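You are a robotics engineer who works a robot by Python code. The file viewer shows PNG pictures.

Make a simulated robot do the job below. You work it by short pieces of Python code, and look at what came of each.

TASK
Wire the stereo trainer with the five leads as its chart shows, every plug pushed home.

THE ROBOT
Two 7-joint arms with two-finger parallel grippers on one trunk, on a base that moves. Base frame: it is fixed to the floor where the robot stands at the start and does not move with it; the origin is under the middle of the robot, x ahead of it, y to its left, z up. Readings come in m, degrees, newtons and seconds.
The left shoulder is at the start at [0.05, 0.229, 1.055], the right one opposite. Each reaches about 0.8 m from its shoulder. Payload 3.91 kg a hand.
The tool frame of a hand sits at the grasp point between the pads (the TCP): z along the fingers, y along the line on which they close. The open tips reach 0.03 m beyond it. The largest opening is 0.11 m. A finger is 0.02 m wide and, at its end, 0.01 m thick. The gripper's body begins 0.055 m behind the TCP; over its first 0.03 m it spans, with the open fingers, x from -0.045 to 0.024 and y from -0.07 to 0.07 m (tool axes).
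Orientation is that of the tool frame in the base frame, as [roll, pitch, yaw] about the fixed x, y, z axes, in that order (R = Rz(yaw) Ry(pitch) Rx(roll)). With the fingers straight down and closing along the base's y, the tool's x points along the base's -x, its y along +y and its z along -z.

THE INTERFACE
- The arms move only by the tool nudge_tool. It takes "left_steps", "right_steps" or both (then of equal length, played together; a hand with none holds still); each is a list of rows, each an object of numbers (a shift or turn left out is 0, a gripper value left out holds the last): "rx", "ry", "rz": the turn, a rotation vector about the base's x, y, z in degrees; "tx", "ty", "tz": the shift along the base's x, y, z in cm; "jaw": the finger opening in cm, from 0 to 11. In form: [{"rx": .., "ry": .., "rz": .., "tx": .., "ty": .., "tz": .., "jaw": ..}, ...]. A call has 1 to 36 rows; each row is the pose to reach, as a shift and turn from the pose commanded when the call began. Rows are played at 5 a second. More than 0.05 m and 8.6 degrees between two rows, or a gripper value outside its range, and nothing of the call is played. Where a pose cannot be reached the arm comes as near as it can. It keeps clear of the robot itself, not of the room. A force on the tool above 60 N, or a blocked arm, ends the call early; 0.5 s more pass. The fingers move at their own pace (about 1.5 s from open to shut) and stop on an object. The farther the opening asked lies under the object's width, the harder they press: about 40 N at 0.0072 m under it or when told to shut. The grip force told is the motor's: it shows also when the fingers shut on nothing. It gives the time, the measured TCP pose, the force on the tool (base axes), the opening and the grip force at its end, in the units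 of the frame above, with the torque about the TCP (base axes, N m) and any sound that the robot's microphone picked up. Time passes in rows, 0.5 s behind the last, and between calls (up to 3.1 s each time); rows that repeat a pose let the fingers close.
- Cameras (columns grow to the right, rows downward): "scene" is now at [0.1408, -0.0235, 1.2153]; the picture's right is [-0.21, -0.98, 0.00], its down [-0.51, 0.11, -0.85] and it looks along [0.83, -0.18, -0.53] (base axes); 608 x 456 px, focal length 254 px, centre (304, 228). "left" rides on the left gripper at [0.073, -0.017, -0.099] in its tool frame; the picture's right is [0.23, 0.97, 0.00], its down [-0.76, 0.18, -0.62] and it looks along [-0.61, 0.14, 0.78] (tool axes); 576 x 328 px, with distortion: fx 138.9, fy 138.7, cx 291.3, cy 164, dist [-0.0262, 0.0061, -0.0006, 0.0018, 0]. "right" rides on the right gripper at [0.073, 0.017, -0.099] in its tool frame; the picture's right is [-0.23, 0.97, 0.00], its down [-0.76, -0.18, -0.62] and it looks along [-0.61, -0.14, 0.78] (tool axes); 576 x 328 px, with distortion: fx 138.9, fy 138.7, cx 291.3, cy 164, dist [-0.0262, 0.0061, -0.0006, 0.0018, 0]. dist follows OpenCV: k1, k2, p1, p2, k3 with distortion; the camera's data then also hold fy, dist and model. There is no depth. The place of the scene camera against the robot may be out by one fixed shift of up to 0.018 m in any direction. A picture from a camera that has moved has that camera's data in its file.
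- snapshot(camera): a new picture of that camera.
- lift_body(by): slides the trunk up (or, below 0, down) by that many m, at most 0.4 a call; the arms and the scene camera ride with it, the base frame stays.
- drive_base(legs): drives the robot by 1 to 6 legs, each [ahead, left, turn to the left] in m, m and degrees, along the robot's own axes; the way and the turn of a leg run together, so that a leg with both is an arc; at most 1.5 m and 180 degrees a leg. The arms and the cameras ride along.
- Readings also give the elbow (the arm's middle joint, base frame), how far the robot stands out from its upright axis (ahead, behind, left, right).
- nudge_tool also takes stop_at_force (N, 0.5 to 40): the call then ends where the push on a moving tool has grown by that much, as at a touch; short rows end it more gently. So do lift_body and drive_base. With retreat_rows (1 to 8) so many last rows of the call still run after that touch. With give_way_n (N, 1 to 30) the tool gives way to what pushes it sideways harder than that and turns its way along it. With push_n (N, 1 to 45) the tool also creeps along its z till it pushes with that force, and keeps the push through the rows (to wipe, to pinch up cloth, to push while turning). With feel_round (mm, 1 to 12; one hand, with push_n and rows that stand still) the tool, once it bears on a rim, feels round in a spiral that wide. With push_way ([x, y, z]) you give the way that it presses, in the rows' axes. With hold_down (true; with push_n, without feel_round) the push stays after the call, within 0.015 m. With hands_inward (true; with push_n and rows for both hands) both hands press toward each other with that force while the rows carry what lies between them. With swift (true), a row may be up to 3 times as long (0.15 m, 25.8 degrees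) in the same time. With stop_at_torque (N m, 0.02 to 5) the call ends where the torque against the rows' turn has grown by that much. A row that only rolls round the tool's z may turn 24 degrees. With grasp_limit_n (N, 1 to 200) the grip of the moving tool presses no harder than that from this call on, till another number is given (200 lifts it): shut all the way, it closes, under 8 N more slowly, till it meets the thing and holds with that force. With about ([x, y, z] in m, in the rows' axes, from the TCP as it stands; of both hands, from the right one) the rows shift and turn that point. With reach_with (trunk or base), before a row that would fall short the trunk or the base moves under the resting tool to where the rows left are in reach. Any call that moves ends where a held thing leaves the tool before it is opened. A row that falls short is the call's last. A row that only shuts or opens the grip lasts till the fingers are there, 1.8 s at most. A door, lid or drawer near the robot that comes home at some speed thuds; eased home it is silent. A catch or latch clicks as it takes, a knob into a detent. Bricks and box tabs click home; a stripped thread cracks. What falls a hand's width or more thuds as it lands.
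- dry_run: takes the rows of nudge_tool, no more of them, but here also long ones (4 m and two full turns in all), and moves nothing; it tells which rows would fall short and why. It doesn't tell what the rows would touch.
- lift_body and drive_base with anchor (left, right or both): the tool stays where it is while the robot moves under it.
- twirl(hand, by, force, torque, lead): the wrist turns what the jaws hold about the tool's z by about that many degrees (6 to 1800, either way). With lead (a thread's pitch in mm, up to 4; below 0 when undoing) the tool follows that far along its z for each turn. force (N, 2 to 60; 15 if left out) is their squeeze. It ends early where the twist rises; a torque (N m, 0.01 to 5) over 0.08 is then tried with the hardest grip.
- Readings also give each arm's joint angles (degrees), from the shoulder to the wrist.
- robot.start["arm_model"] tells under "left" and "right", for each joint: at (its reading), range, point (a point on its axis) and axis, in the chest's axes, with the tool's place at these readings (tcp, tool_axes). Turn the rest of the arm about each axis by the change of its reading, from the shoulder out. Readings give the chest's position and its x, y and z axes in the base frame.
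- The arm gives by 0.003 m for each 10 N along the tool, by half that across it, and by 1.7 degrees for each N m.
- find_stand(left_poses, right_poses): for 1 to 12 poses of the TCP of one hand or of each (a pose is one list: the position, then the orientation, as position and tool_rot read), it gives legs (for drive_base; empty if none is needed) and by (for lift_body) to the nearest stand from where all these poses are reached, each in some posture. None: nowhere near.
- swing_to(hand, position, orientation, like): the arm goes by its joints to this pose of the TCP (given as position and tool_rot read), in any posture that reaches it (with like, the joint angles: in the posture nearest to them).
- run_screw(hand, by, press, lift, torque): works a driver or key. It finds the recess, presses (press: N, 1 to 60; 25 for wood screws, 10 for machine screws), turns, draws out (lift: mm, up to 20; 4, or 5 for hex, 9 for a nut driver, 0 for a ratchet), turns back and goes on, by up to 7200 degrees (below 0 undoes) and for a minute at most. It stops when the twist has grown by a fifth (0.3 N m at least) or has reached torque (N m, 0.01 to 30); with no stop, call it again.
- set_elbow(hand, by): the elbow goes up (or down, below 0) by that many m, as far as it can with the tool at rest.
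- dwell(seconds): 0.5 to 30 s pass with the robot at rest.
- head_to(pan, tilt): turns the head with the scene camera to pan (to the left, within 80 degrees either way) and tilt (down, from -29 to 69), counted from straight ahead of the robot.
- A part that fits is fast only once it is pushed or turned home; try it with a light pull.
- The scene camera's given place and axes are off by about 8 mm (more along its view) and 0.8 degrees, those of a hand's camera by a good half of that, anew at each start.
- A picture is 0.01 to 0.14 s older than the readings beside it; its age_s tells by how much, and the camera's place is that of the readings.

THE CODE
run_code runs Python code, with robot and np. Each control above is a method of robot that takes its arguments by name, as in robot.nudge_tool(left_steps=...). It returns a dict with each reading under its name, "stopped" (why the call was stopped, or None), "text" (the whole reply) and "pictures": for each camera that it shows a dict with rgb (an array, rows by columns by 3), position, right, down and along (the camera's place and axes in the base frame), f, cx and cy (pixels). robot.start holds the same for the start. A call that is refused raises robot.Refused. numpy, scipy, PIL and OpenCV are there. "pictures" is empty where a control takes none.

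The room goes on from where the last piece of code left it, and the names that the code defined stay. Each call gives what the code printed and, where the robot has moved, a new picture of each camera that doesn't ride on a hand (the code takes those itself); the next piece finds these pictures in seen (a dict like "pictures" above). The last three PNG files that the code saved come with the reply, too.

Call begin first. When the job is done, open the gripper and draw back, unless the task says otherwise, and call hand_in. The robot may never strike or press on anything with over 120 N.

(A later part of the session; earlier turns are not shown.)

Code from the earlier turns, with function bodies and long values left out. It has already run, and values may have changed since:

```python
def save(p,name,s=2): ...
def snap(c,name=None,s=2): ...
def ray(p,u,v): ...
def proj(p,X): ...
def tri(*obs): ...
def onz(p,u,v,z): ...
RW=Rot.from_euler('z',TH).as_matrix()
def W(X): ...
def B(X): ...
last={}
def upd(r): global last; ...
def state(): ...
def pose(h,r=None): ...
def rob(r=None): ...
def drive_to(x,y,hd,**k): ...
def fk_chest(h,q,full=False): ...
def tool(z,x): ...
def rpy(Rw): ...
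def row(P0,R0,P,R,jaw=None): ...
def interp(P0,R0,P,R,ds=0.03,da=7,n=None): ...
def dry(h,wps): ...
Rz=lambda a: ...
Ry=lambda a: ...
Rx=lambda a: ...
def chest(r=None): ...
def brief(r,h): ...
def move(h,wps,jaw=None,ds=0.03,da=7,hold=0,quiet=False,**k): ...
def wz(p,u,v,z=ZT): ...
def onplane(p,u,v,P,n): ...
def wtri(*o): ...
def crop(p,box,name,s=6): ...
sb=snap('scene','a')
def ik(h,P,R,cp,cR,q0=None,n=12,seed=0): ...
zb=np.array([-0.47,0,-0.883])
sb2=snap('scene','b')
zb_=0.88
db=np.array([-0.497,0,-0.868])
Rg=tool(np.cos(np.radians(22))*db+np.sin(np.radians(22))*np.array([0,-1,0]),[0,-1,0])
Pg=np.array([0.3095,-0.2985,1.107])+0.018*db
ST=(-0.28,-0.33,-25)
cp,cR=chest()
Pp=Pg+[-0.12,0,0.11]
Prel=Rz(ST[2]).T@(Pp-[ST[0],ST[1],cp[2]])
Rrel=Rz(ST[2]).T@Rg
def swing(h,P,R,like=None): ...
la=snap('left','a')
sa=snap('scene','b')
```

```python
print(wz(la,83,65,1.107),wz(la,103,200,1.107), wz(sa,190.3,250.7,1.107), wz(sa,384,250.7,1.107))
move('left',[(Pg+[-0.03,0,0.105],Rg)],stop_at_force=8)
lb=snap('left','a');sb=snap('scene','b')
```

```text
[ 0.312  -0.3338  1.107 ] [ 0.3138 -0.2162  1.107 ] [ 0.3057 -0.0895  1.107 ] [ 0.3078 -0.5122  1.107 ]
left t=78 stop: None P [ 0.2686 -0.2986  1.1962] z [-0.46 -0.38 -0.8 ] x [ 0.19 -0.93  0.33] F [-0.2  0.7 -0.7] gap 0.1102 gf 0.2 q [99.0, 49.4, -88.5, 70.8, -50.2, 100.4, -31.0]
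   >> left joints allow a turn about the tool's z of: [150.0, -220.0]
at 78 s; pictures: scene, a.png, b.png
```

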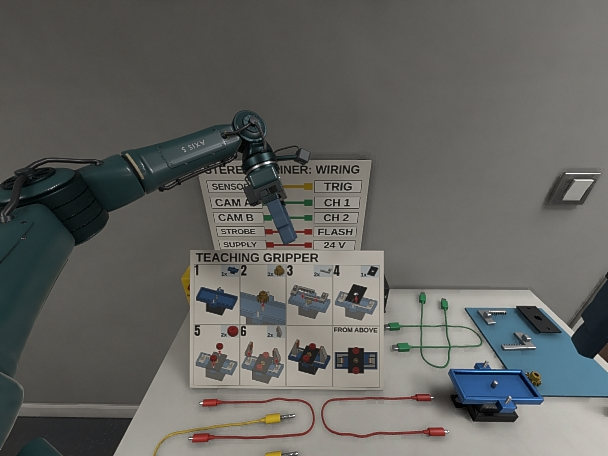

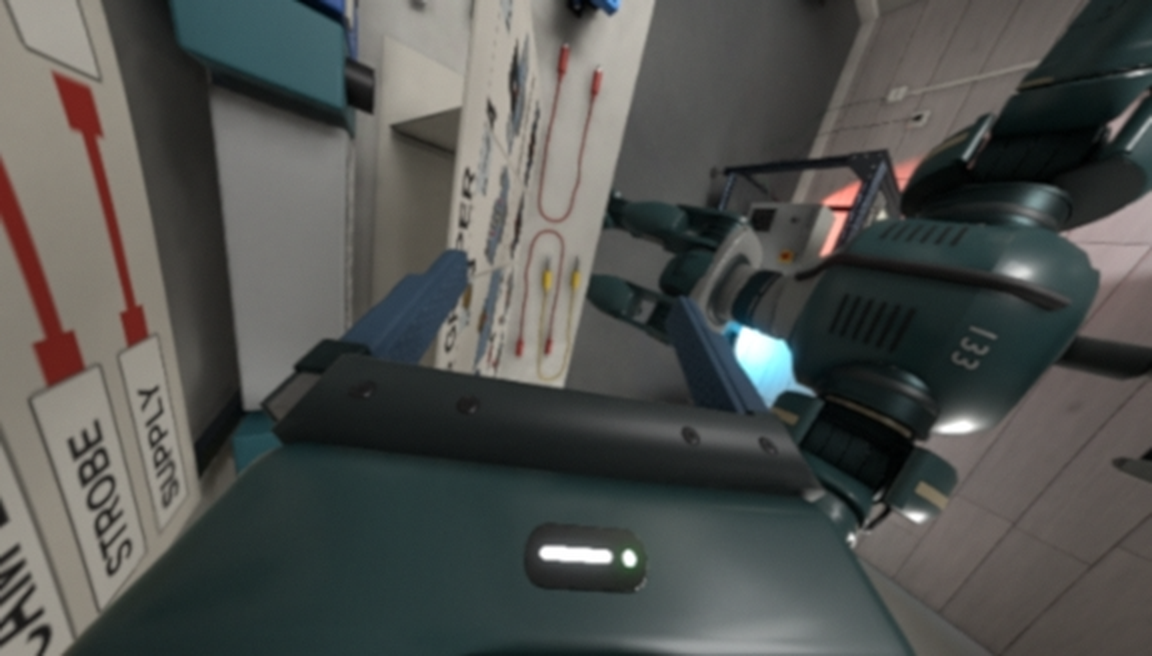

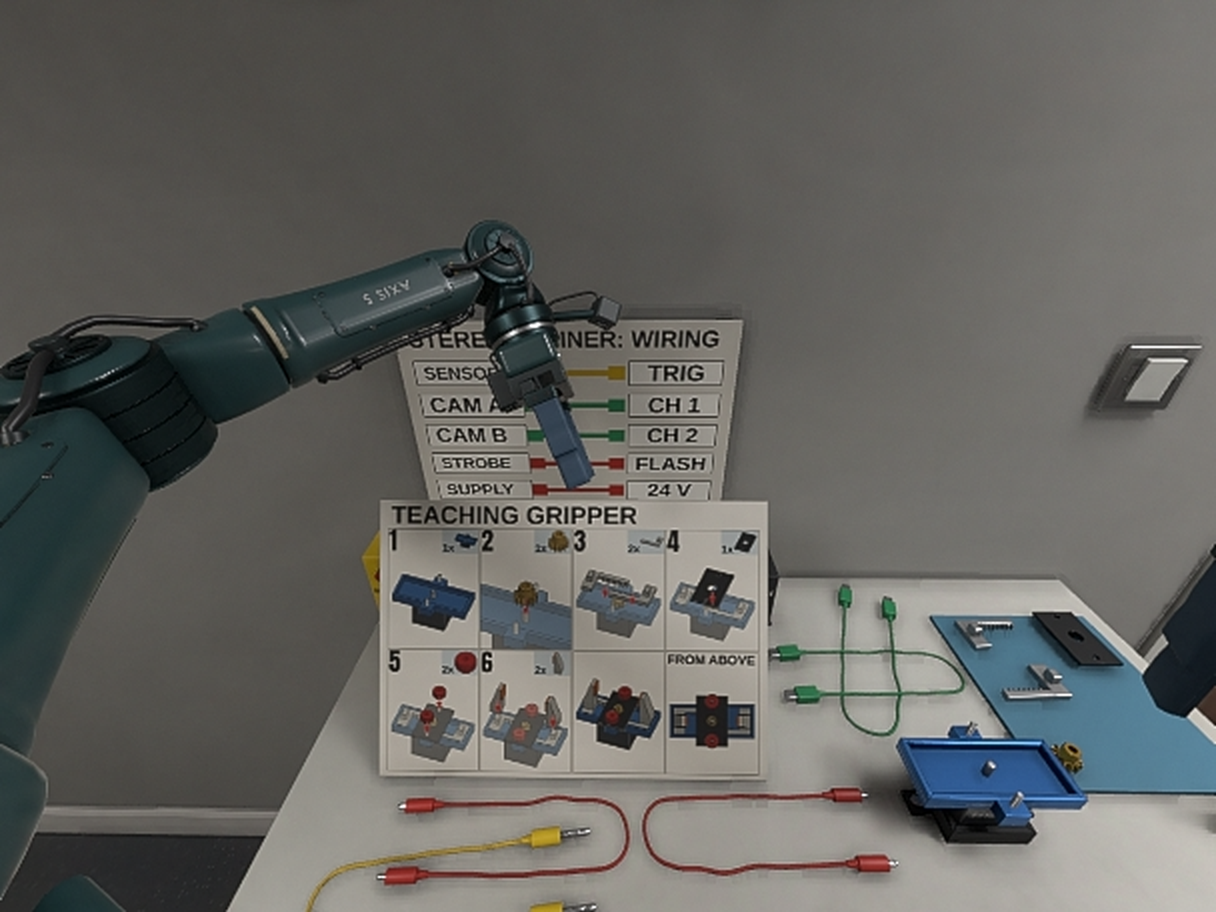

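```python
print(wz(lb,236,5,1.107),wz(lb,219,180,1.107))
move('left',[(Pg+[-0.005,0,0.085],Rg),(Pg+[0,0,0.04],Rg),(Pg,Rg)],stop_at_force=5)
lc=snap('left','a')
```

```text
[ 0.3099 -0.4282  1.107 ] [ 0.3119 -0.2382  1.107 ]
left t=83 stop: None P [ 0.3017 -0.2976  1.0912] z [-0.47 -0.37 -0.8 ] x [ 0.19 -0.93  0.32] F [-0.3  0.8  0.4] gap 0.1102 gf 0.0 q [90.5, 45.1, -93.9, 60.5, -52.1, 94.6, -43.5]
   >> left joints allow a turn about the tool's z of: [130.0, -230.0]
at 83 s; pictures: scene, a.png
```

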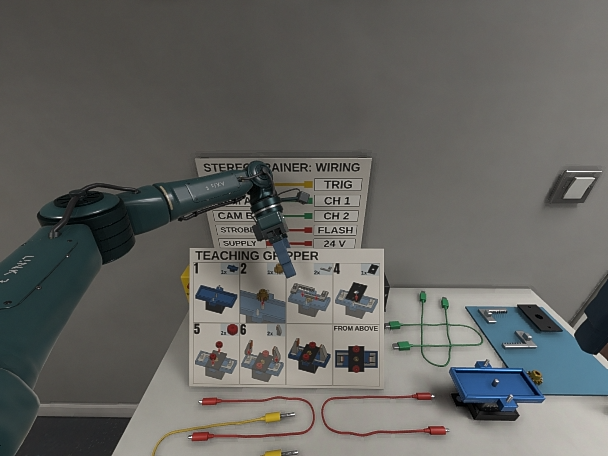

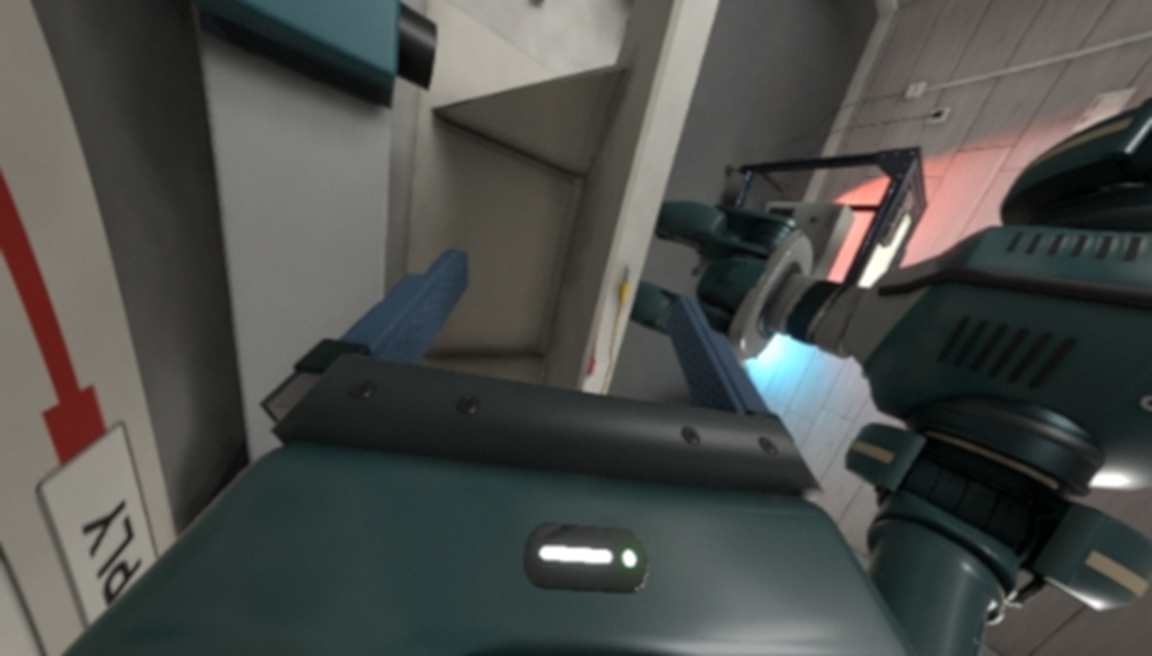

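```python
def jaw(h,j,n=1,**k):
    r=upd(robot.nudge_tool(**{h+'_steps':[dict(jaw=float(j))]*n},**k));brief(r,h);return r
jaw('left',2.0,2)
snap('left','a')
```

```text
left t=84 stop: None P [ 0.3017 -0.2976  1.0911] z [-0.47 -0.37 -0.8 ] x [ 0.19 -0.93  0.32] F [-0.2  0.2 -0. ] gap 0.0203 gf 0.1 q [90.7, 45.1, -93.9, 60.5, -52.1, 94.7, -43.4]
   >> left joints allow a turn about the tool's z of: [130.0, -230.0]
at 84 s; pictures: scene, a.png
```

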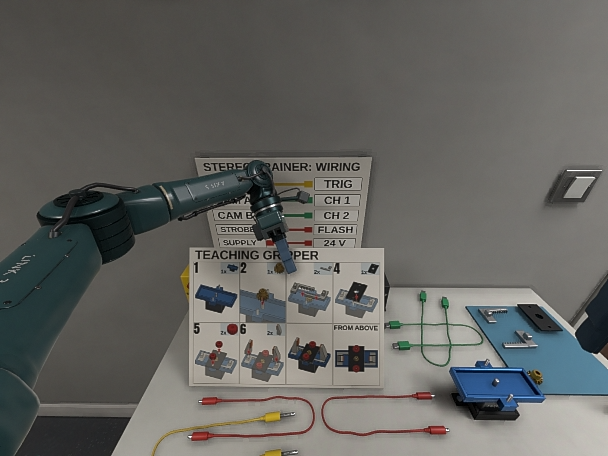

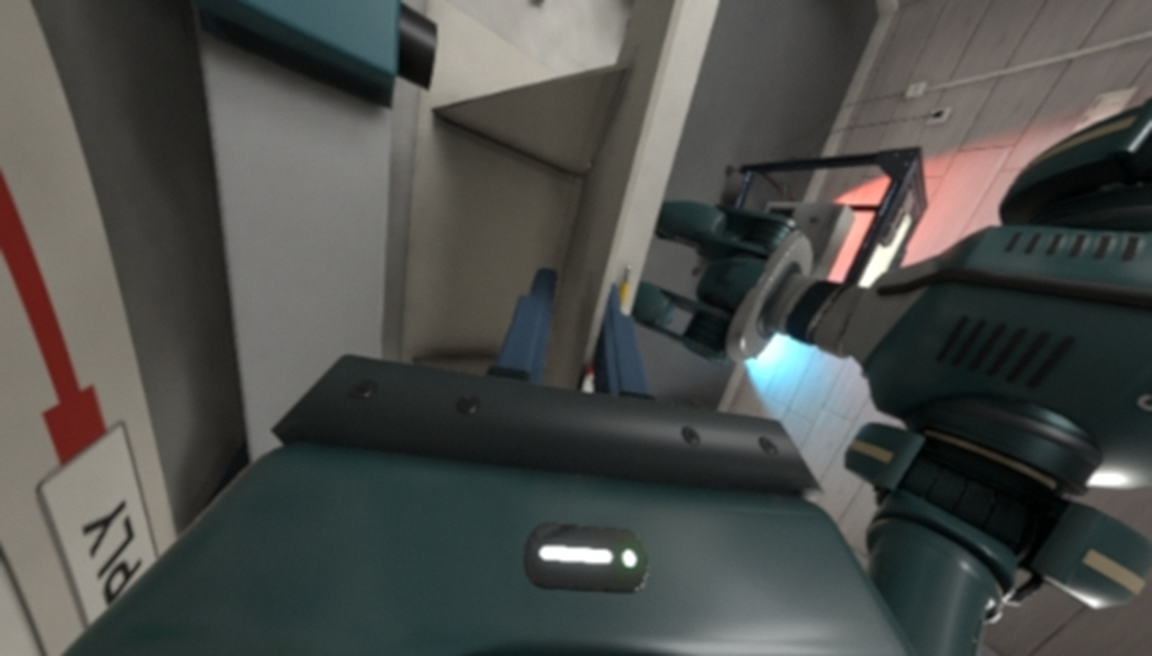

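```python
jaw('left',1.0,2)
jaw('left',0.0,3)
print(last['left_wrist_torque'])
Pgrasp,Rgrasp=pose('left');print(Pgrasp)
move('left',[(Pgrasp+[0,0,0.012],None)],ds=0.003,stop_at_force=14)
brief(state(),'left');print(RW.T@last['left_wrist_torque'])
```

```text
left t=85 stop: None P [ 0.3014 -0.2977  1.0917] z [-0.47 -0.37 -0.8 ] x [ 0.19 -0.93  0.32] F [-0.4 -0.1  0.6] gap 0.0091 gf 0.9 q [90.7, 45.1, -93.9, 60.5, -52.1, 94.8, -43.4]
   >> left joints allow a turn about the tool's z of: [130.0, -230.0]
left t=86 stop: None P [ 0.3018 -0.2983  1.0917] z [-0.47 -0.37 -0.8 ] x [ 0.19 -0.93  0.32] F [-1.2 -0.2  2.2] gap 0.0029 gf 40.3 q [90.6, 45.1, -93.8, 60.5, -52.1, 94.7, -43.7]
   >> left joints allow a turn about the tool's z of: [130.0, -230.0]
[-0.11, -0.04, -0.09]
[ 0.3018 -0.2983  1.0917]
left t=88 stop: None P [ 0.302  -0.2985  1.1028] z [-0.46 -0.37 -0.81] x [ 0.19 -0.93  0.32] F [-0.5 -0.5 -2.5] gap 0.0029 gf 40.3 q [91.8, 45.3, -93.4, 60.9, -52.1, 95.5, -42.7]
   >> left joints allow a turn about the tool's z of: [130.0, -230.0]
left t=88 stop: None P [ 0.3021 -0.2982  1.1029] z [-0.46 -0.37 -0.8 ] x [ 0.19 -0.93  0.32] F [-0.1  0.3 -2.5] gap 0.0029 gf 40.0 q [91.7, 45.2, -93.4, 60.6, -52.0, 95.7, -42.7]
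[-0.0347 -0.0938  0.01  ]
at 88 s; pictures: scene
```

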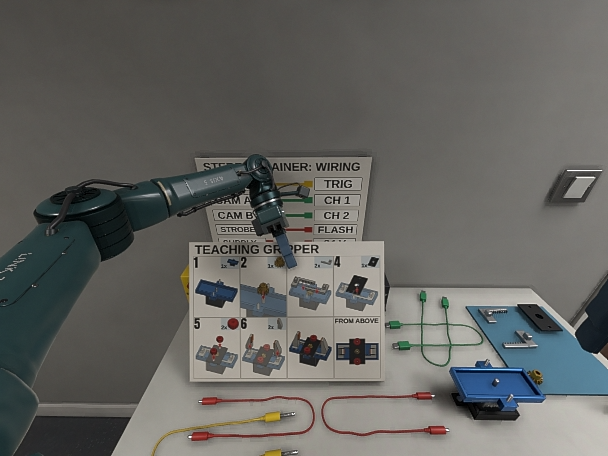

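```python
move('left',[(Pgrasp+[-0.01,0,0.035],Rgrasp),(Pgrasp+[-0.08,0,0.10],Rgrasp)],ds=0.012,stop_at_force=8)
drive_to(-0.65,-0.25,-25)
brief(last,'left')
```

```text
left t=93 stop: None P [ 0.2233 -0.2981  1.1934] z [-0.46 -0.37 -0.8 ] x [ 0.19 -0.93  0.32] F [ 0.3 -0.4 -2.3] gap 0.0029 gf 40.3 q [100.2, 55.5, -89.5, 85.3, -48.3, 95.4, -24.4]
   >> left joints allow a turn about the tool's z of: [150.0, -220.0]
drive None (array([-0.6493, -0.249 ]), np.float64(-25.400000000000006))
left t=96 stop: None P [-0.1345 -0.2254  1.1923] z [-0.47 -0.37 -0.8 ] x [ 0.18 -0.93  0.32] F [ 0.3  0.7 -2.3] gap 0.0029 gf 39.9 q [100.2, 55.4, -89.5, 85.2, -48.2, 95.5, -24.5]
at 96 s; pictures: scene
```

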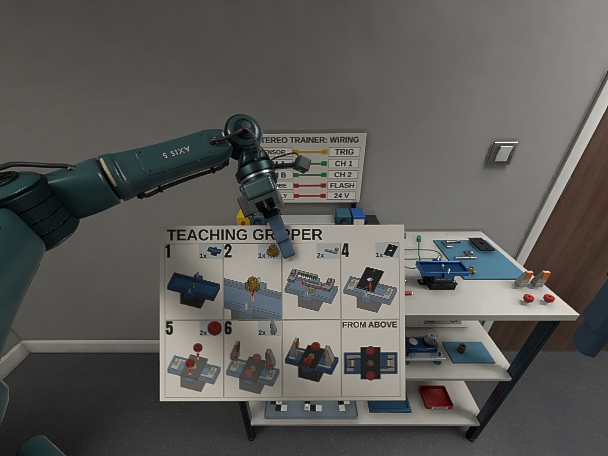

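```python
drive_to(-0.79,0.10,10)
robot.head_to(pan=70,tilt=35); sb3=snap('scene','a')
drive_to(-0.79,0.10,65)
robot.head_to(pan=25,tilt=35); sb4=snap('scene','b')
brief(last,'left')
```

```text
drive None (array([-0.7877,  0.0972]), np.float64(9.699999999999996))
drive None (array([-0.7911,  0.102 ]), np.float64(65.0))
left t=107 stop: None P [-0.8157  0.6135  1.1929] z [ 0.37 -0.47 -0.8 ] x [0.93 0.18 0.32] F [ 0.1 -0.3 -3. ] gap 0.0029 gf 39.8 q [100.2, 55.4, -89.5, 85.2, -48.2, 95.5, -24.5]
at 109 s; pictures: scene, a.png, b.png
```

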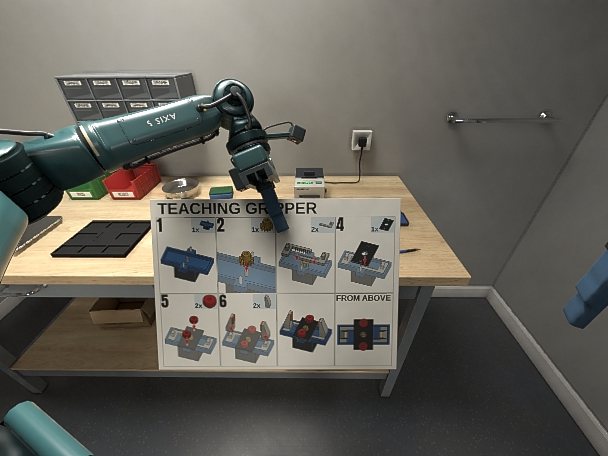

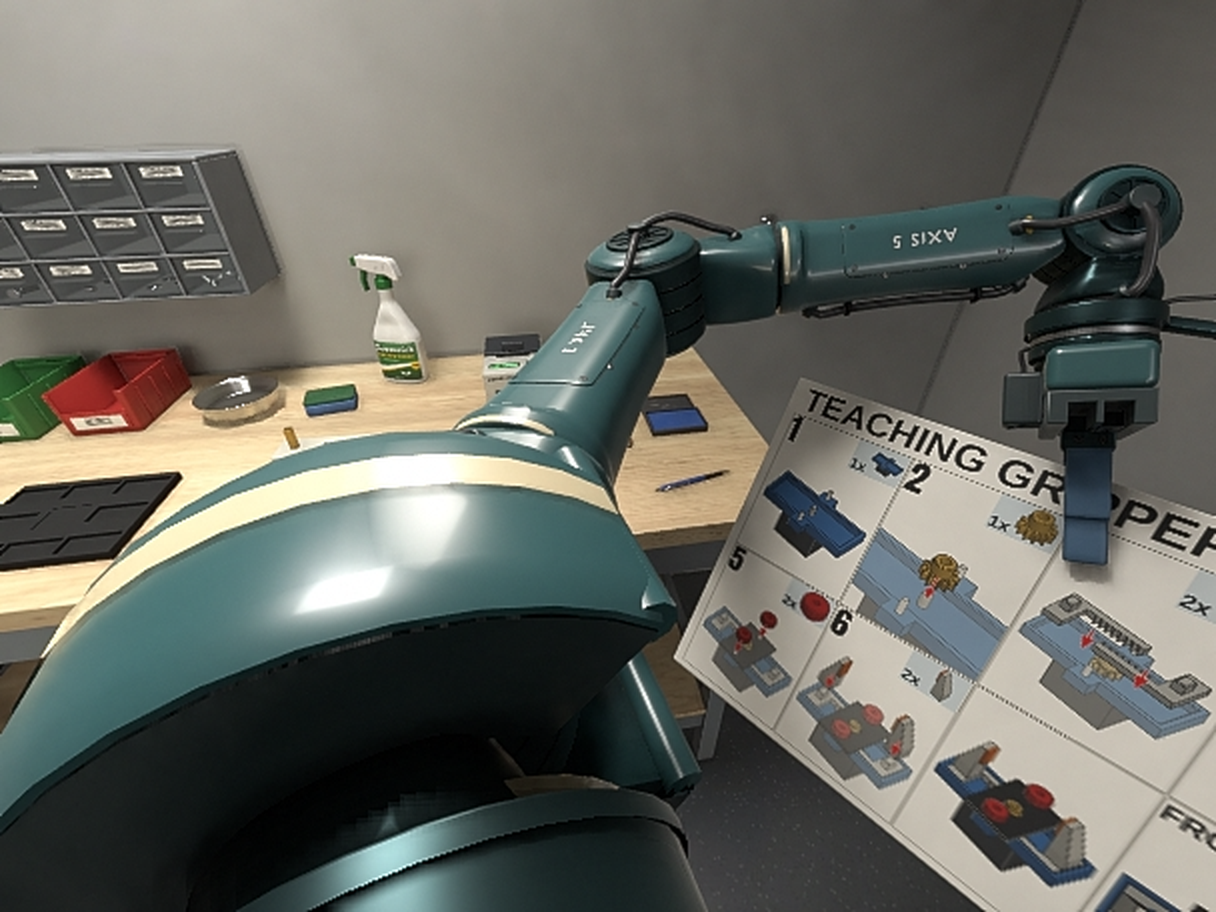

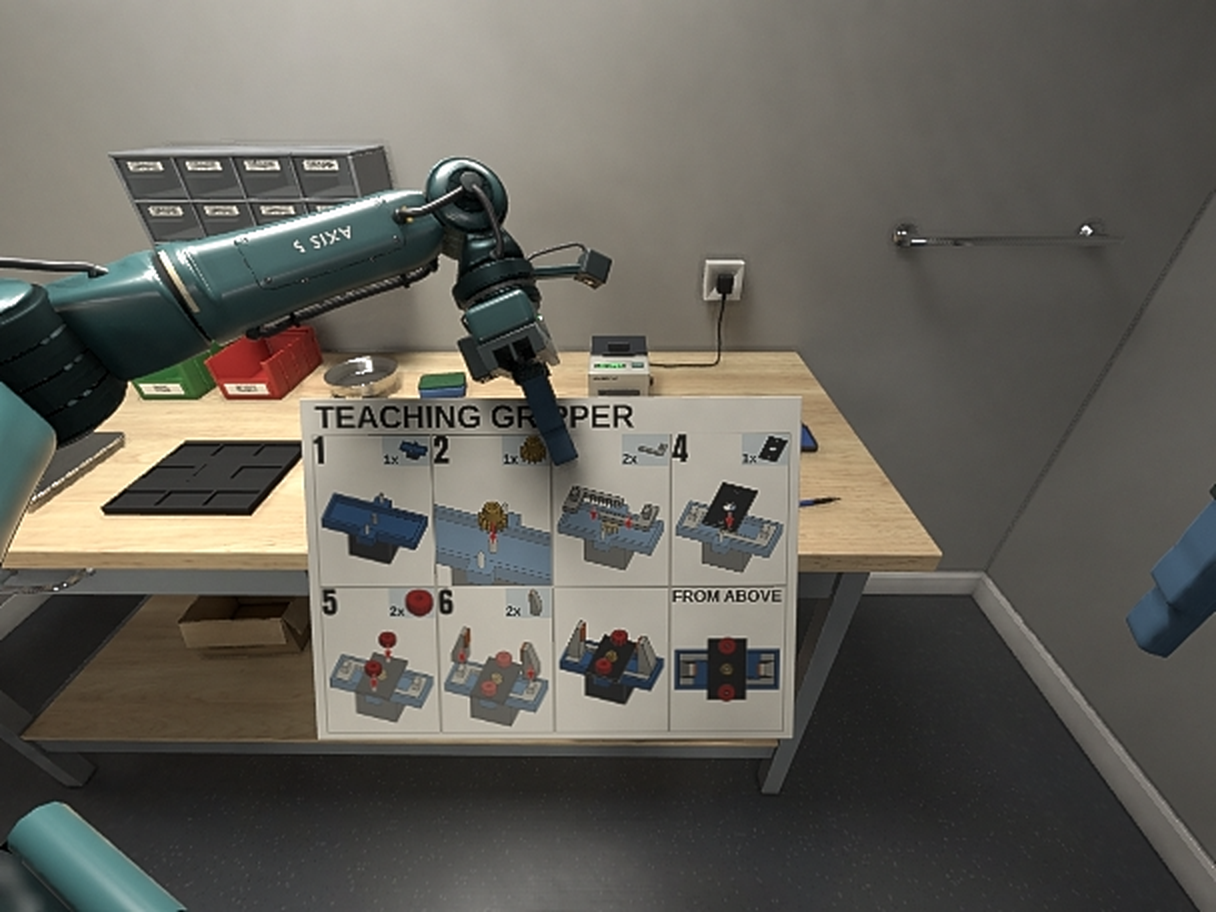

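```python
print(wtri((sb,243,214.5),(sb2,283.5,209.8),(sb4,398.5,176),(sb3,346.5,174)))
print(wtri((sb2,282,262),(sb4,420,249),(sb3,364,235.5)))
for zz in [0.885,0.895]:
    print(wz(sb4,470.5,277,zz),wz(sb4,10,276,zz))
    for n,a in [('block r',(155,596)),('brass r',(226,553)),('stamp',(460,514)),('pen',(500,542))]:
        print(n,wz(sb2,a[0]/2,a[1]/2,zz))
drive_to(-0.785,0.33,65,stop_at_force=8)
brief(last,'left')
snap('left','a')
```

```text
(array([-0.8813, -0.4929,  1.7148]), [0.0848, 0.2362, 0.1717, 0.1099])
(array([-0.4189,  0.8444,  0.9072]), [0.0041, 0.0032, 0.0013])
[-0.3022  0.7512  0.885 ] [-1.6164  0.754   0.885 ]
block r [-1.0951  0.8348  0.885 ]
brass r [-1.0302  0.9382  0.885 ]
stamp [-0.6161  0.9657  0.885 ]
pen [-0.5439  0.8419  0.885 ]
[-0.3111  0.7415  0.895 ] [-1.6006  0.7443  0.895 ]
block r [-1.0854  0.8199  0.895 ]
brass r [-1.0217  0.9216  0.895 ]
stamp [-0.615   0.9486  0.895 ]
pen [-0.5441  0.827   0.895 ]
drive None (array([-0.7807,  0.3264]), np.float64(65.3))
left t=114 stop: None P [-0.8132  0.8388  1.1916] z [ 0.37 -0.47 -0.8 ] x [0.93 0.18 0.32] F [-0.6 -0.2 -3. ] gap 0.0029 gf 40.1 q [100.2, 55.4, -89.5, 85.2, -48.2, 95.5, -24.5]
at 114 s; pictures: scene, a.png
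```

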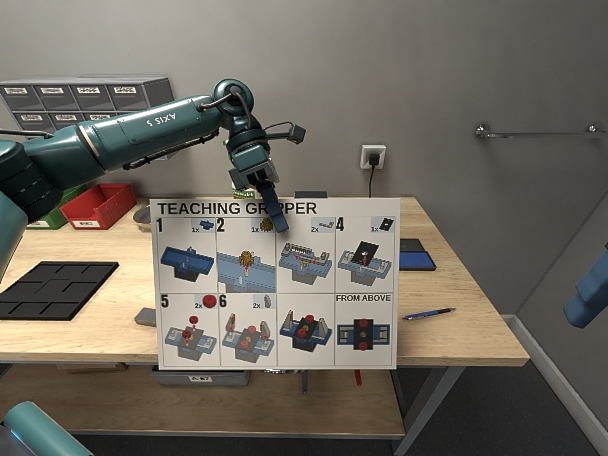

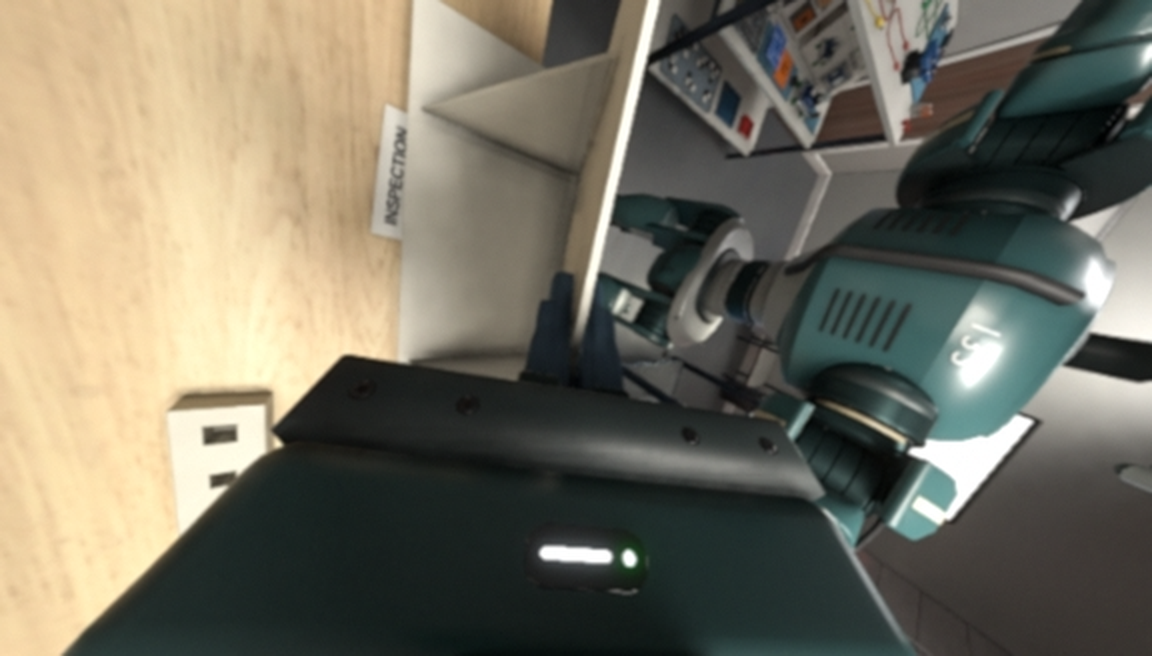

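```python
Rpark=Rz(90)@Rgrasp
move('left',[([-0.80,0.845,1.175],Rpark)],ds=0.01,stop_at_force=5)
snap('left','a')
move('left',[([-0.80,0.845,1.125],Rpark)],ds=0.0015,stop_at_force=3)
brief(state(),'left');print(RW.T@last['left_wrist_torque'])
```

```text
left t=115 stop: None P [-0.7995  0.8466  1.1759] z [ 0.37 -0.47 -0.8 ] x [0.93 0.18 0.32] F [ 0.4 -0.3 -3.1] gap 0.0029 gf 40.3 q [98.2, 53.1, -89.9, 83.1, -49.3, 93.7, -25.6]
   >> left joints allow a turn about the tool's z of: [150.0, -220.0]
left t=120 stop: stopped in row 24 (left hand): the force on the tool changed by as much as was asked; the commanded pose now lies on the row's line, as far along as the tool got P [-0.8008  0.8428  1.1437] z [ 0.37 -0.47 -0.8 ] x [0.93 0.18 0.32] F [-0.5  1.2 -2.9] gap 0.0029 gf 40.0 q [94.7, 54.1, -90.4, 84.8, -51.1, 90.5, -27.4]
   >> left joints allow a turn about the tool's z of: [150.0, -220.0]
   >> stopped in row 24 (left hand): the force on the tool changed by as much as was asked; the commanded pose now lies on the row's line, as far along as the tool got
left t=121 stop: None P [-0.8007  0.8427  1.1438] z [ 0.37 -0.47 -0.8 ] x [0.93 0.18 0.32] F [-0.2  0.3 -2.9] gap 0.0029 gf 39.6 q [94.7, 54.1, -90.4, 84.8, -51.1, 90.5, -27.3]
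[ 0.1052 -0.0155 -0.02  ]
at 121 s; pictures: scene, a.png
```

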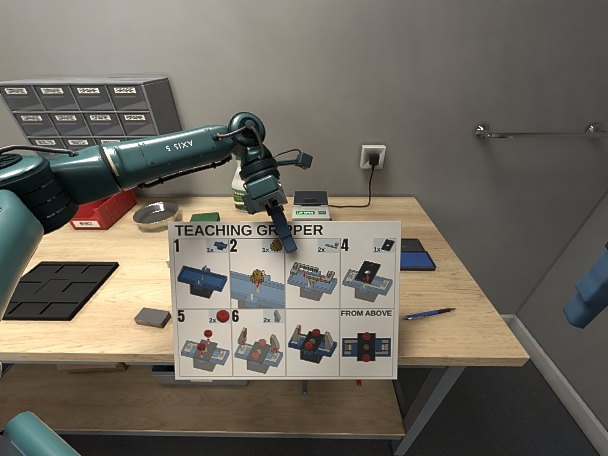

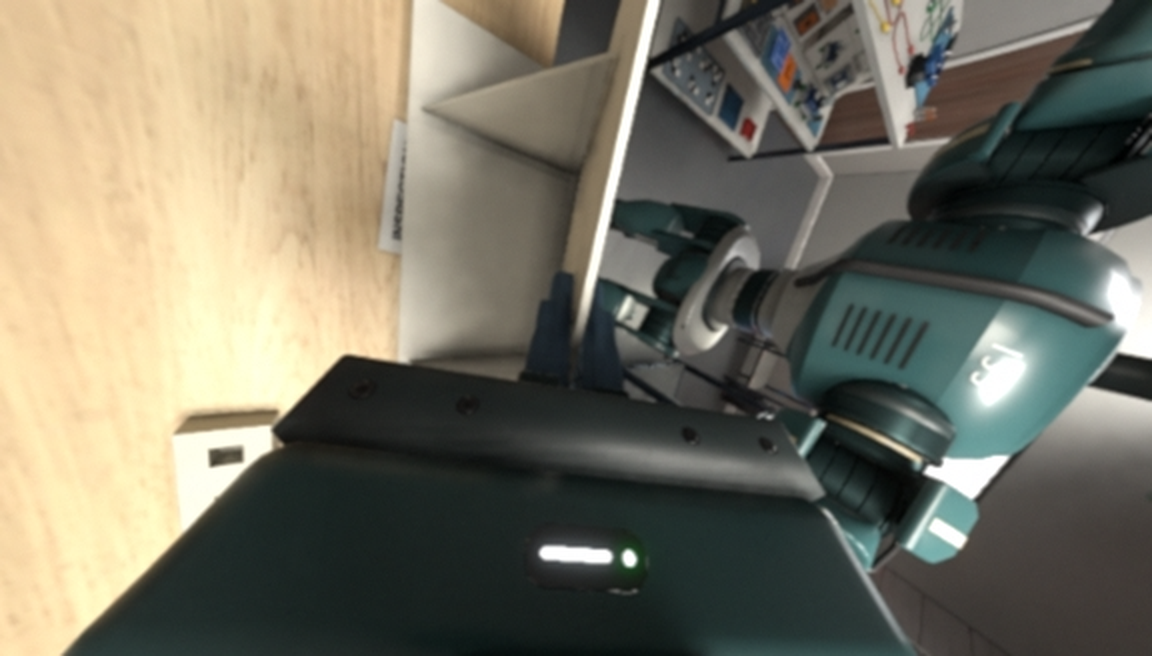

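```python
def F(h,r=None):
    r=r or last
    return RW.T@np.array(r.get(h+'_mean force',r[h+'_force']))
def step(h,d,hold=3,**k):
    t=RW@np.array(d,float)*100
    return upd(robot.nudge_tool(**{h+'_steps':[dict(tx=float(t[0]),ty=float(t[1]),tz=float(t[2]))]*hold},**k))
for i in range(14):
    step('left',[0,0,-0.0015])
    print(pose('left')[0],F('left').round(1),(RW.T@last['left_wrist_torque']).round(2))
    if F('left')[2]>0: break
```

```text
[-0.8006  0.8426  1.1437] [ 0.  -0.3  1.3] [ 0.18 -0.04  0.02]
at 122 s; pictures: scene
```

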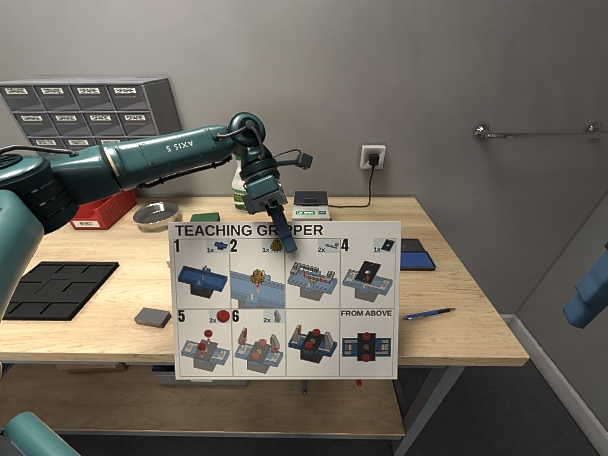

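```python
Ppark,Rpark=pose('left')
jaw('left',1.5,4)
jaw('left',9,3)
snap('left','a')
move('left',[(Ppark+[0,0.012,0.04],None),(Ppark+[0,0.02,0.10],None)],stop_at_force=5)
```

```text
left t=123 stop: None P [-0.8006  0.8428  1.1438] z [ 0.37 -0.47 -0.8 ] x [0.93 0.19 0.32] F [-0.4 -0.4 -0.3] gap 0.0147 gf 0.0 q [94.7, 54.1, -90.4, 84.7, -51.1, 90.5, -27.4]
   >> left joints allow a turn about the tool's z of: [150.0, -220.0]
left t=125 stop: None P [-0.8006  0.8428  1.1437] z [ 0.37 -0.47 -0.8 ] x [0.93 0.19 0.32] F [0.1 0.1 0.2] gap 0.0896 gf 0.0 q [94.7, 54.1, -90.4, 84.8, -51.1, 90.5, -27.4]
   >> left joints allow a turn about the tool's z of: [150.0, -220.0]
left t=130 stop: None P [-0.7999  0.8625  1.2418] z [ 0.37 -0.47 -0.8 ] x [0.93 0.18 0.32] F [ 0.3  0.1 -0.4] gap 0.0896 gf 0.1 q [103.1, 48.3, -85.8, 73.1, -47.8, 103.3, -24.0]
   >> left joints allow a turn about the tool's z of: [150.0, -220.0]
at 129 s; pictures: scene, a.png
```

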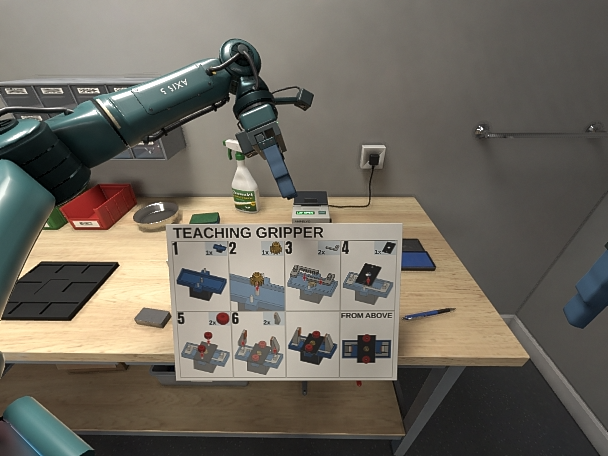

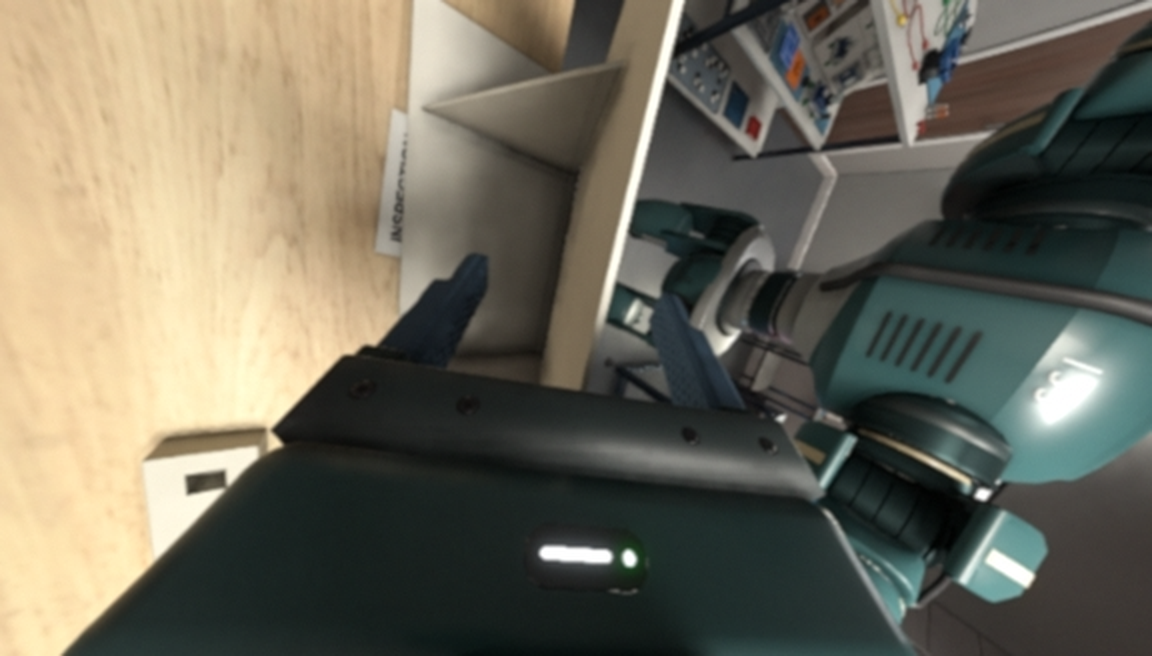

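```python
spark=snap('scene')
drive_to(-0.75,0.0,65)
drive_to(-0.65,-0.25,0)
move('left',[([-0.22,0.12,1.12],tool([0.3,-0.1,-1],[0,-1,0]))])
move('right',[([-0.22,-0.66,1.12],None)])
drive_to(-0.30,-0.30,0)
robot.head_to(pan=0,tilt=40); s2=snap('scene','a')
```

```text
drive None (array([-0.7543, -0.0079]), np.float64(64.9))
drive None (array([-0.6423, -0.2472]), np.float64(1.3999999999999986))
left t=140 stop: None P [-0.2189  0.1198  1.1177] z [ 0.29 -0.1  -0.95] x [-0.03 -1.    0.09] F [-0.4  0.4 -0.3] gap 0.0896 gf 0.1 q [95.3, 80.0, -88.5, 114.9, -90.7, 78.6, -57.3]
   >> left joints allow a turn about the tool's z of: [110.0, -220.0]
right t=143 stop: None P [-0.2201 -0.6608  1.1206] z [-0.  0. -1.] x [-1.   -0.03 -0.  ] F [-0.2 -0.1  1.1] gap 0.1102 gf 0.0 q [92.7, 78.4, -84.4, 102.4, -87.6, 98.0, -155.8]
   >> right joints allow a turn about the tool's z of: [320.0, -10.0]
drive None (array([-0.3069, -0.2965]), np.float64(0.5))
at 147 s; pictures: scene, a.png
```

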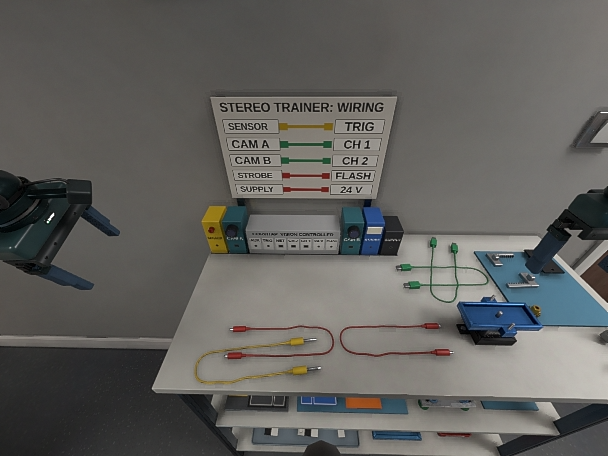

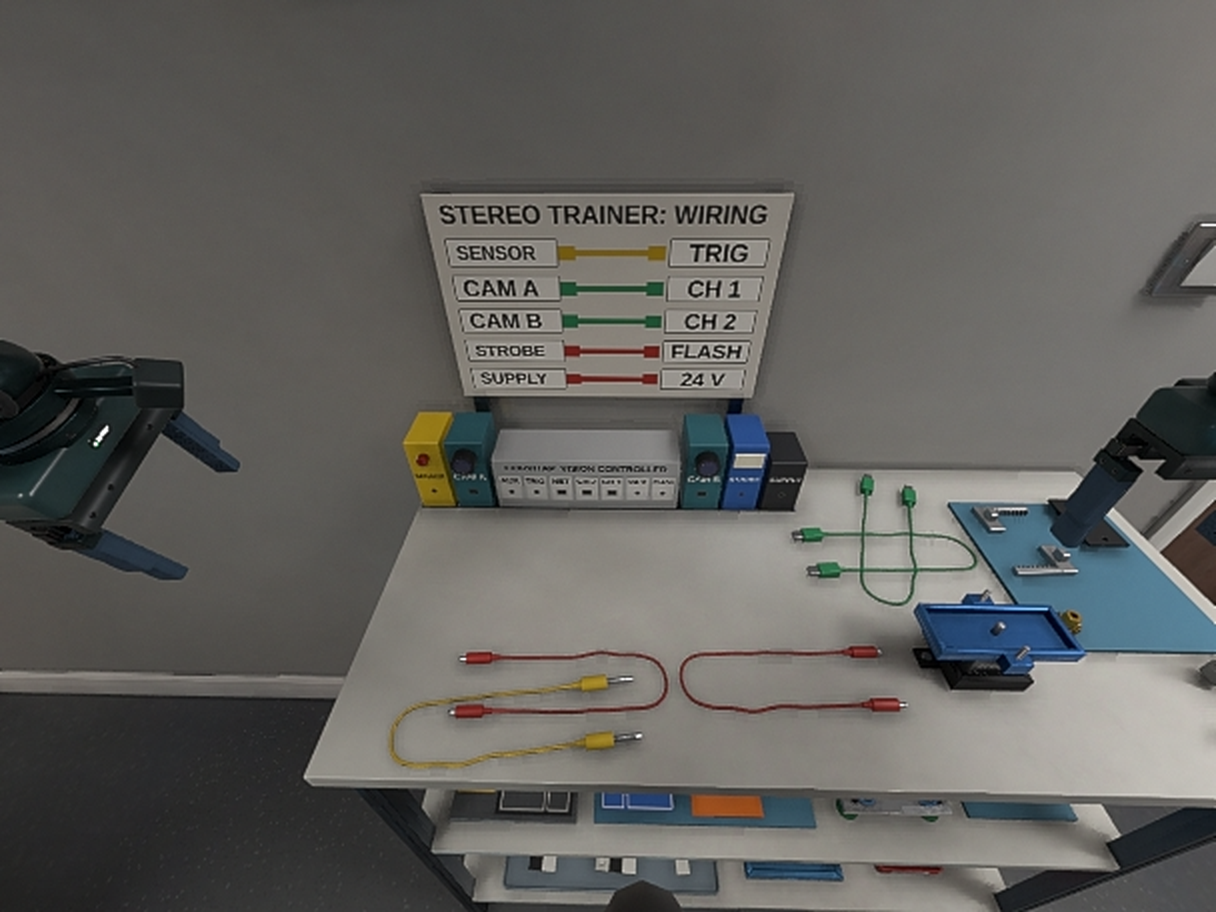

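```python
def Rt(alpha,yaw=0):
    a=np.radians(alpha)
    return Rz(yaw)@tool([np.sin(a),0,-np.cos(a)],[np.cos(a),0,np.sin(a)])
state();cp,cR=chest();print(cp)
for n,a in [('sensor',(434,491)),('camA',(472,491)),('aux',(511,492)),('trig',(536,492)),('net',(561,492)),('c4',(587,492.5)),('c5',(612,493)),('24',(638,493)),('flash',(662,493)),('camB',(701,494)),('strobe',(741,494)),('supply',(781,495))]:
    print(n,onplane(s2,a[0]/2,a[1]/2,[0.387,0,0],[1,0,0]))
print(wz(s2,211,253.5),wz(s2,397,255.5))
for zc in [1.25,1.15]:
  c0=np.array([-0.30,-0.3,zc])
  print(zc)
  for P,R in [([0.35,-0.055,0.89],Rt(40)),([0.35,-0.33,0.89],Rt(40)),([0.04,-0.25,0.87],Rt(40,-90)),([0.12,-0.55,0.87],Rt(40,-90)),([0.3,-0.25,0.9],Rt(70))]:
    print(P,ik('left',P,R,c0,np.eye(3),q0=[80,40,-90,80,-70,50,30],n=4)[:3])
```

```text
[-0.3077 -0.2953  1.2614]
sensor [ 0.387  -0.022   0.8645]
camA [ 0.387  -0.0804  0.8652]
aux [ 0.387  -0.14    0.8637]
trig [ 0.387  -0.1783  0.8642]
net [ 0.387  -0.2165  0.8646]
c4 [ 0.387  -0.2562  0.864 ]
c5 [ 0.387  -0.2944  0.8634]
24 [ 0.387  -0.3341  0.8638]
flash [ 0.387  -0.3706  0.8643]
camB [ 0.387  -0.4301  0.8628]
strobe [ 0.387  -0.4909  0.8635]
supply [ 0.387  -0.5519  0.8621]
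[ 0.3737 -0.0024  0.843 ] [ 0.3719 -0.5721  0.843 ]
1.25
[0.35, -0.055, 0.89] [(array([  67.,   36.,  -92.,   70., -138.,   41.,   58.]), 26, array([-0.01,  0.09,  1.15]))]
[0.35, -0.33, 0.89] [(array([  72.,   -7., -106.,   42., -134.,   48.,   75.]), 16, array([ 0.04, -0.13,  1.15]))]
[0.04, -0.25, 0.87] [(array([  39.,   45.,  -75.,  111., -109.,   47.,  -35.]), 33, array([-0.1 ,  0.13,  1.07])), (array([  54.,   46.,  -94.,  111., -105.,   36.,  -30.]), 33, array([-0.06,  0.14,  1.11]))]
[0.12, -0.55, 0.87] [(array([  57.,  -13.,  -90.,   52., -100.,   41.,  -32.]), 10, array([ 0.  , -0.16,  1.09]))]
[0.3, -0.25, 0.9] [(array([ 45.,  16., -78.,  77., -25., -59., -88.]), 39, array([-0.03, -0.  ,  1.04]))]
1.15
[0.35, -0.055, 0.89] [(array([  77.,   41.,  -91.,   80., -130.,   51.,   54.]), 34, array([-0.01,  0.12,  1.1 ]))]
[0.35, -0.33, 0.89] [(array([  84.,   -1., -103.,   57., -128.,   59.,   74.]), 22, array([ 0.06, -0.09,  1.11]))]
[0.04, -0.25, 0.87] [(array([  52.,   49.,  -75.,  123., -103.,   54.,  -24.]), 21, array([-0.07,  0.15,  1.02])), (array([  77.,   49., -104.,  123.,  -98.,   37.,  -20.]), 21, array([-0.04,  0.15,  1.1 ]))]
[0.12, -0.55, 0.87] [(array([ 70.,  -9., -90.,  67., -98.,  47., -18.]), 14, array([ 0.03, -0.14,  1.05]))]
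[0.3, -0.25, 0.9] [(array([ 61.,  22., -87.,  92.,  -8., -70., -90.]), 45, array([0.01, 0.03, 1.01])), (array([  99.,    6., -139.,   92., -164.,   67.,  134.]), 0, array([ 0.06, -0.05,  1.18]))]
at 148 s; pictures: scene
```

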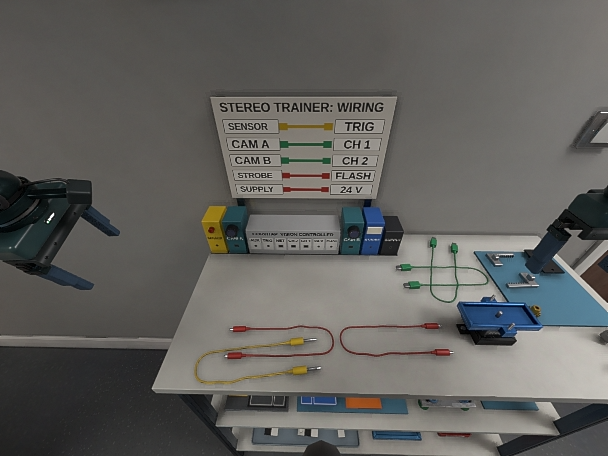

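```python
upd(robot.lift_body(by=-0.08,stop_at_force=15))
dry('left',[([0.15,-0.1,1.0],Rt(40,-45)),([0.25,-0.25,0.95],Rt(55))])
move('left',[([0.15,-0.1,1.0],Rt(40,-45)),([0.25,-0.25,0.95],Rt(55))])
a1=snap('left','a')
move('left',[([0.29,-0.25,0.895],Rt(60))],stop_at_force=6)
a2=snap('left','b')
```

```text
every row is in reach
left t=156 stop: None P [ 0.2479 -0.2475  0.9507] z [ 0.82  0.   -0.57] x [0.57 0.   0.82] F [0.1 0.2 0.1] gap 0.0896 gf 0.0 q [70.7, 23.6, -90.1, 102.2, -164.1, 78.5, 86.9]
   >> left joints allow a turn about the tool's z of: [310.0, -80.0]
left t=160 stop: None P [ 0.2916 -0.2522  0.8937] z [ 0.87  0.   -0.5 ] x [ 0.5  -0.    0.87] F [-0.1 -0.3 -0.7] gap 0.0896 gf 0.1 q [83.4, 14.2, -117.7, 87.0, -164.2, 64.2, 110.5]
   >> left joints allow a turn about the tool's z of: [310.0, -60.0]
at 160 s; pictures: scene, a.png, b.png
```

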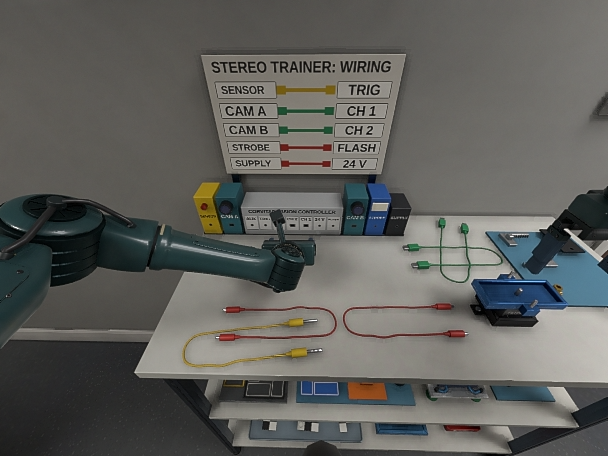

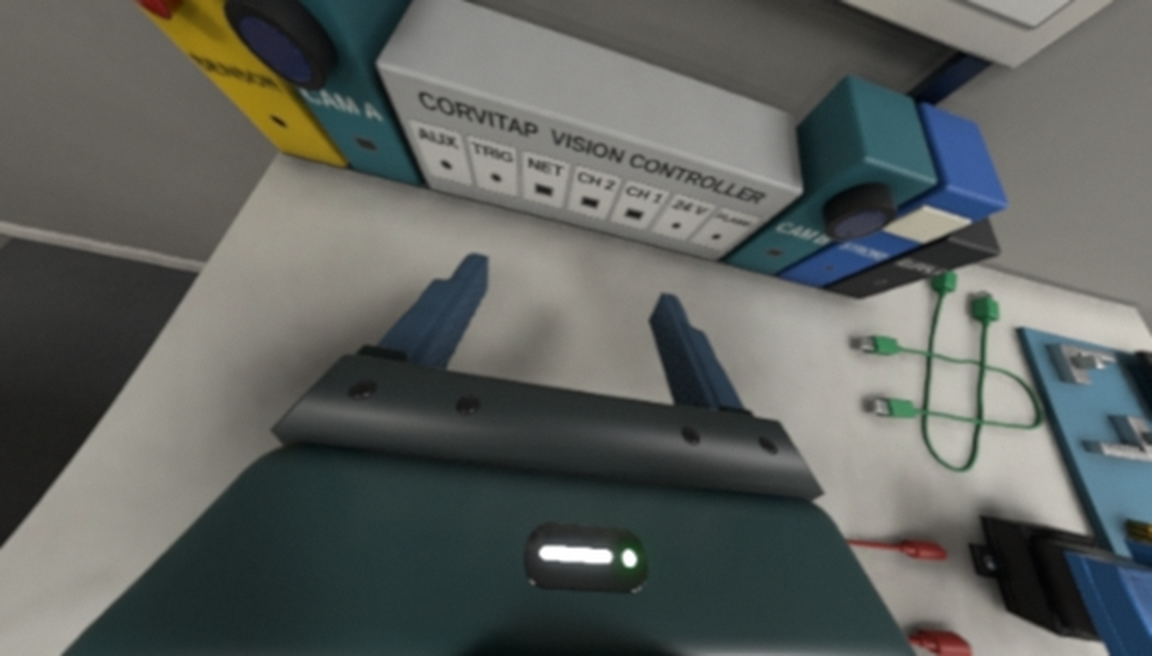

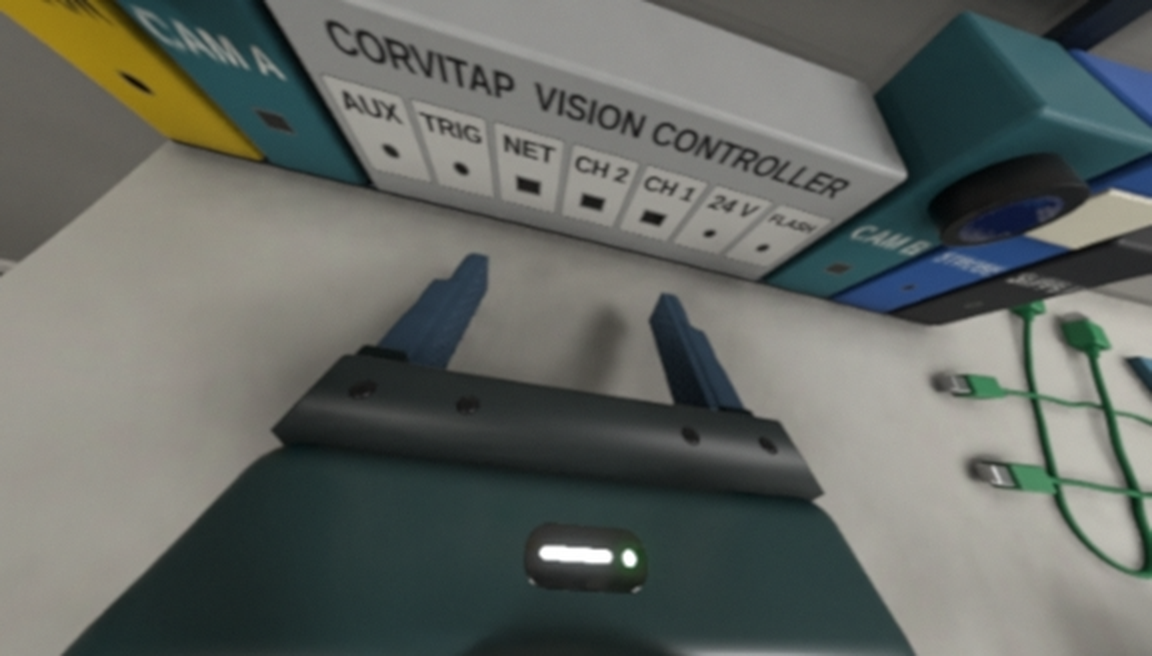

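```python
def shot(h,name=None,s=2):
    r=robot.snapshot(camera=h);p=r['pictures'][h]
    if 'left_position' in r: upd(r)
    p['tcp']=pose(h) if h!='scene' else None
    p['cam']=h
    if name: save(p,name,s)
    return p
r=robot.snapshot(camera='left');print(r.keys())
views={'left':[],'right':[]}
views['left'].append(shot('left'))
crop(a2,(150,30,420,150),'c',5)
for P,R in [([0.28,-0.22,0.92],Rt(50,-25)),([0.27,-0.15,0.93],Rt(45,-45)),([0.30,-0.12,0.92],Rt(35,-10)),([0.30,-0.06,0.90],Rt(55,-10)),([0.29,-0.10,0.93],Rt(50,20))]:
    dry('left',[(P,R)])
```

```text
dict_keys(['stopped', 'text', 'taken', 'pictures'])
every row is in reach
every row is in reach
every row is in reach
left hand would fall short: row 1, 2 (row 1: joint 3, 5 at its end (1 is at the shoulder); short by 0.013 m and 1.0 degrees; another posture of the arm reaches the last pose; with reach_with the robot looks for a place from which the rows are in reach)
every row is in reach
at 160 s; pictures: scene, c.png
```

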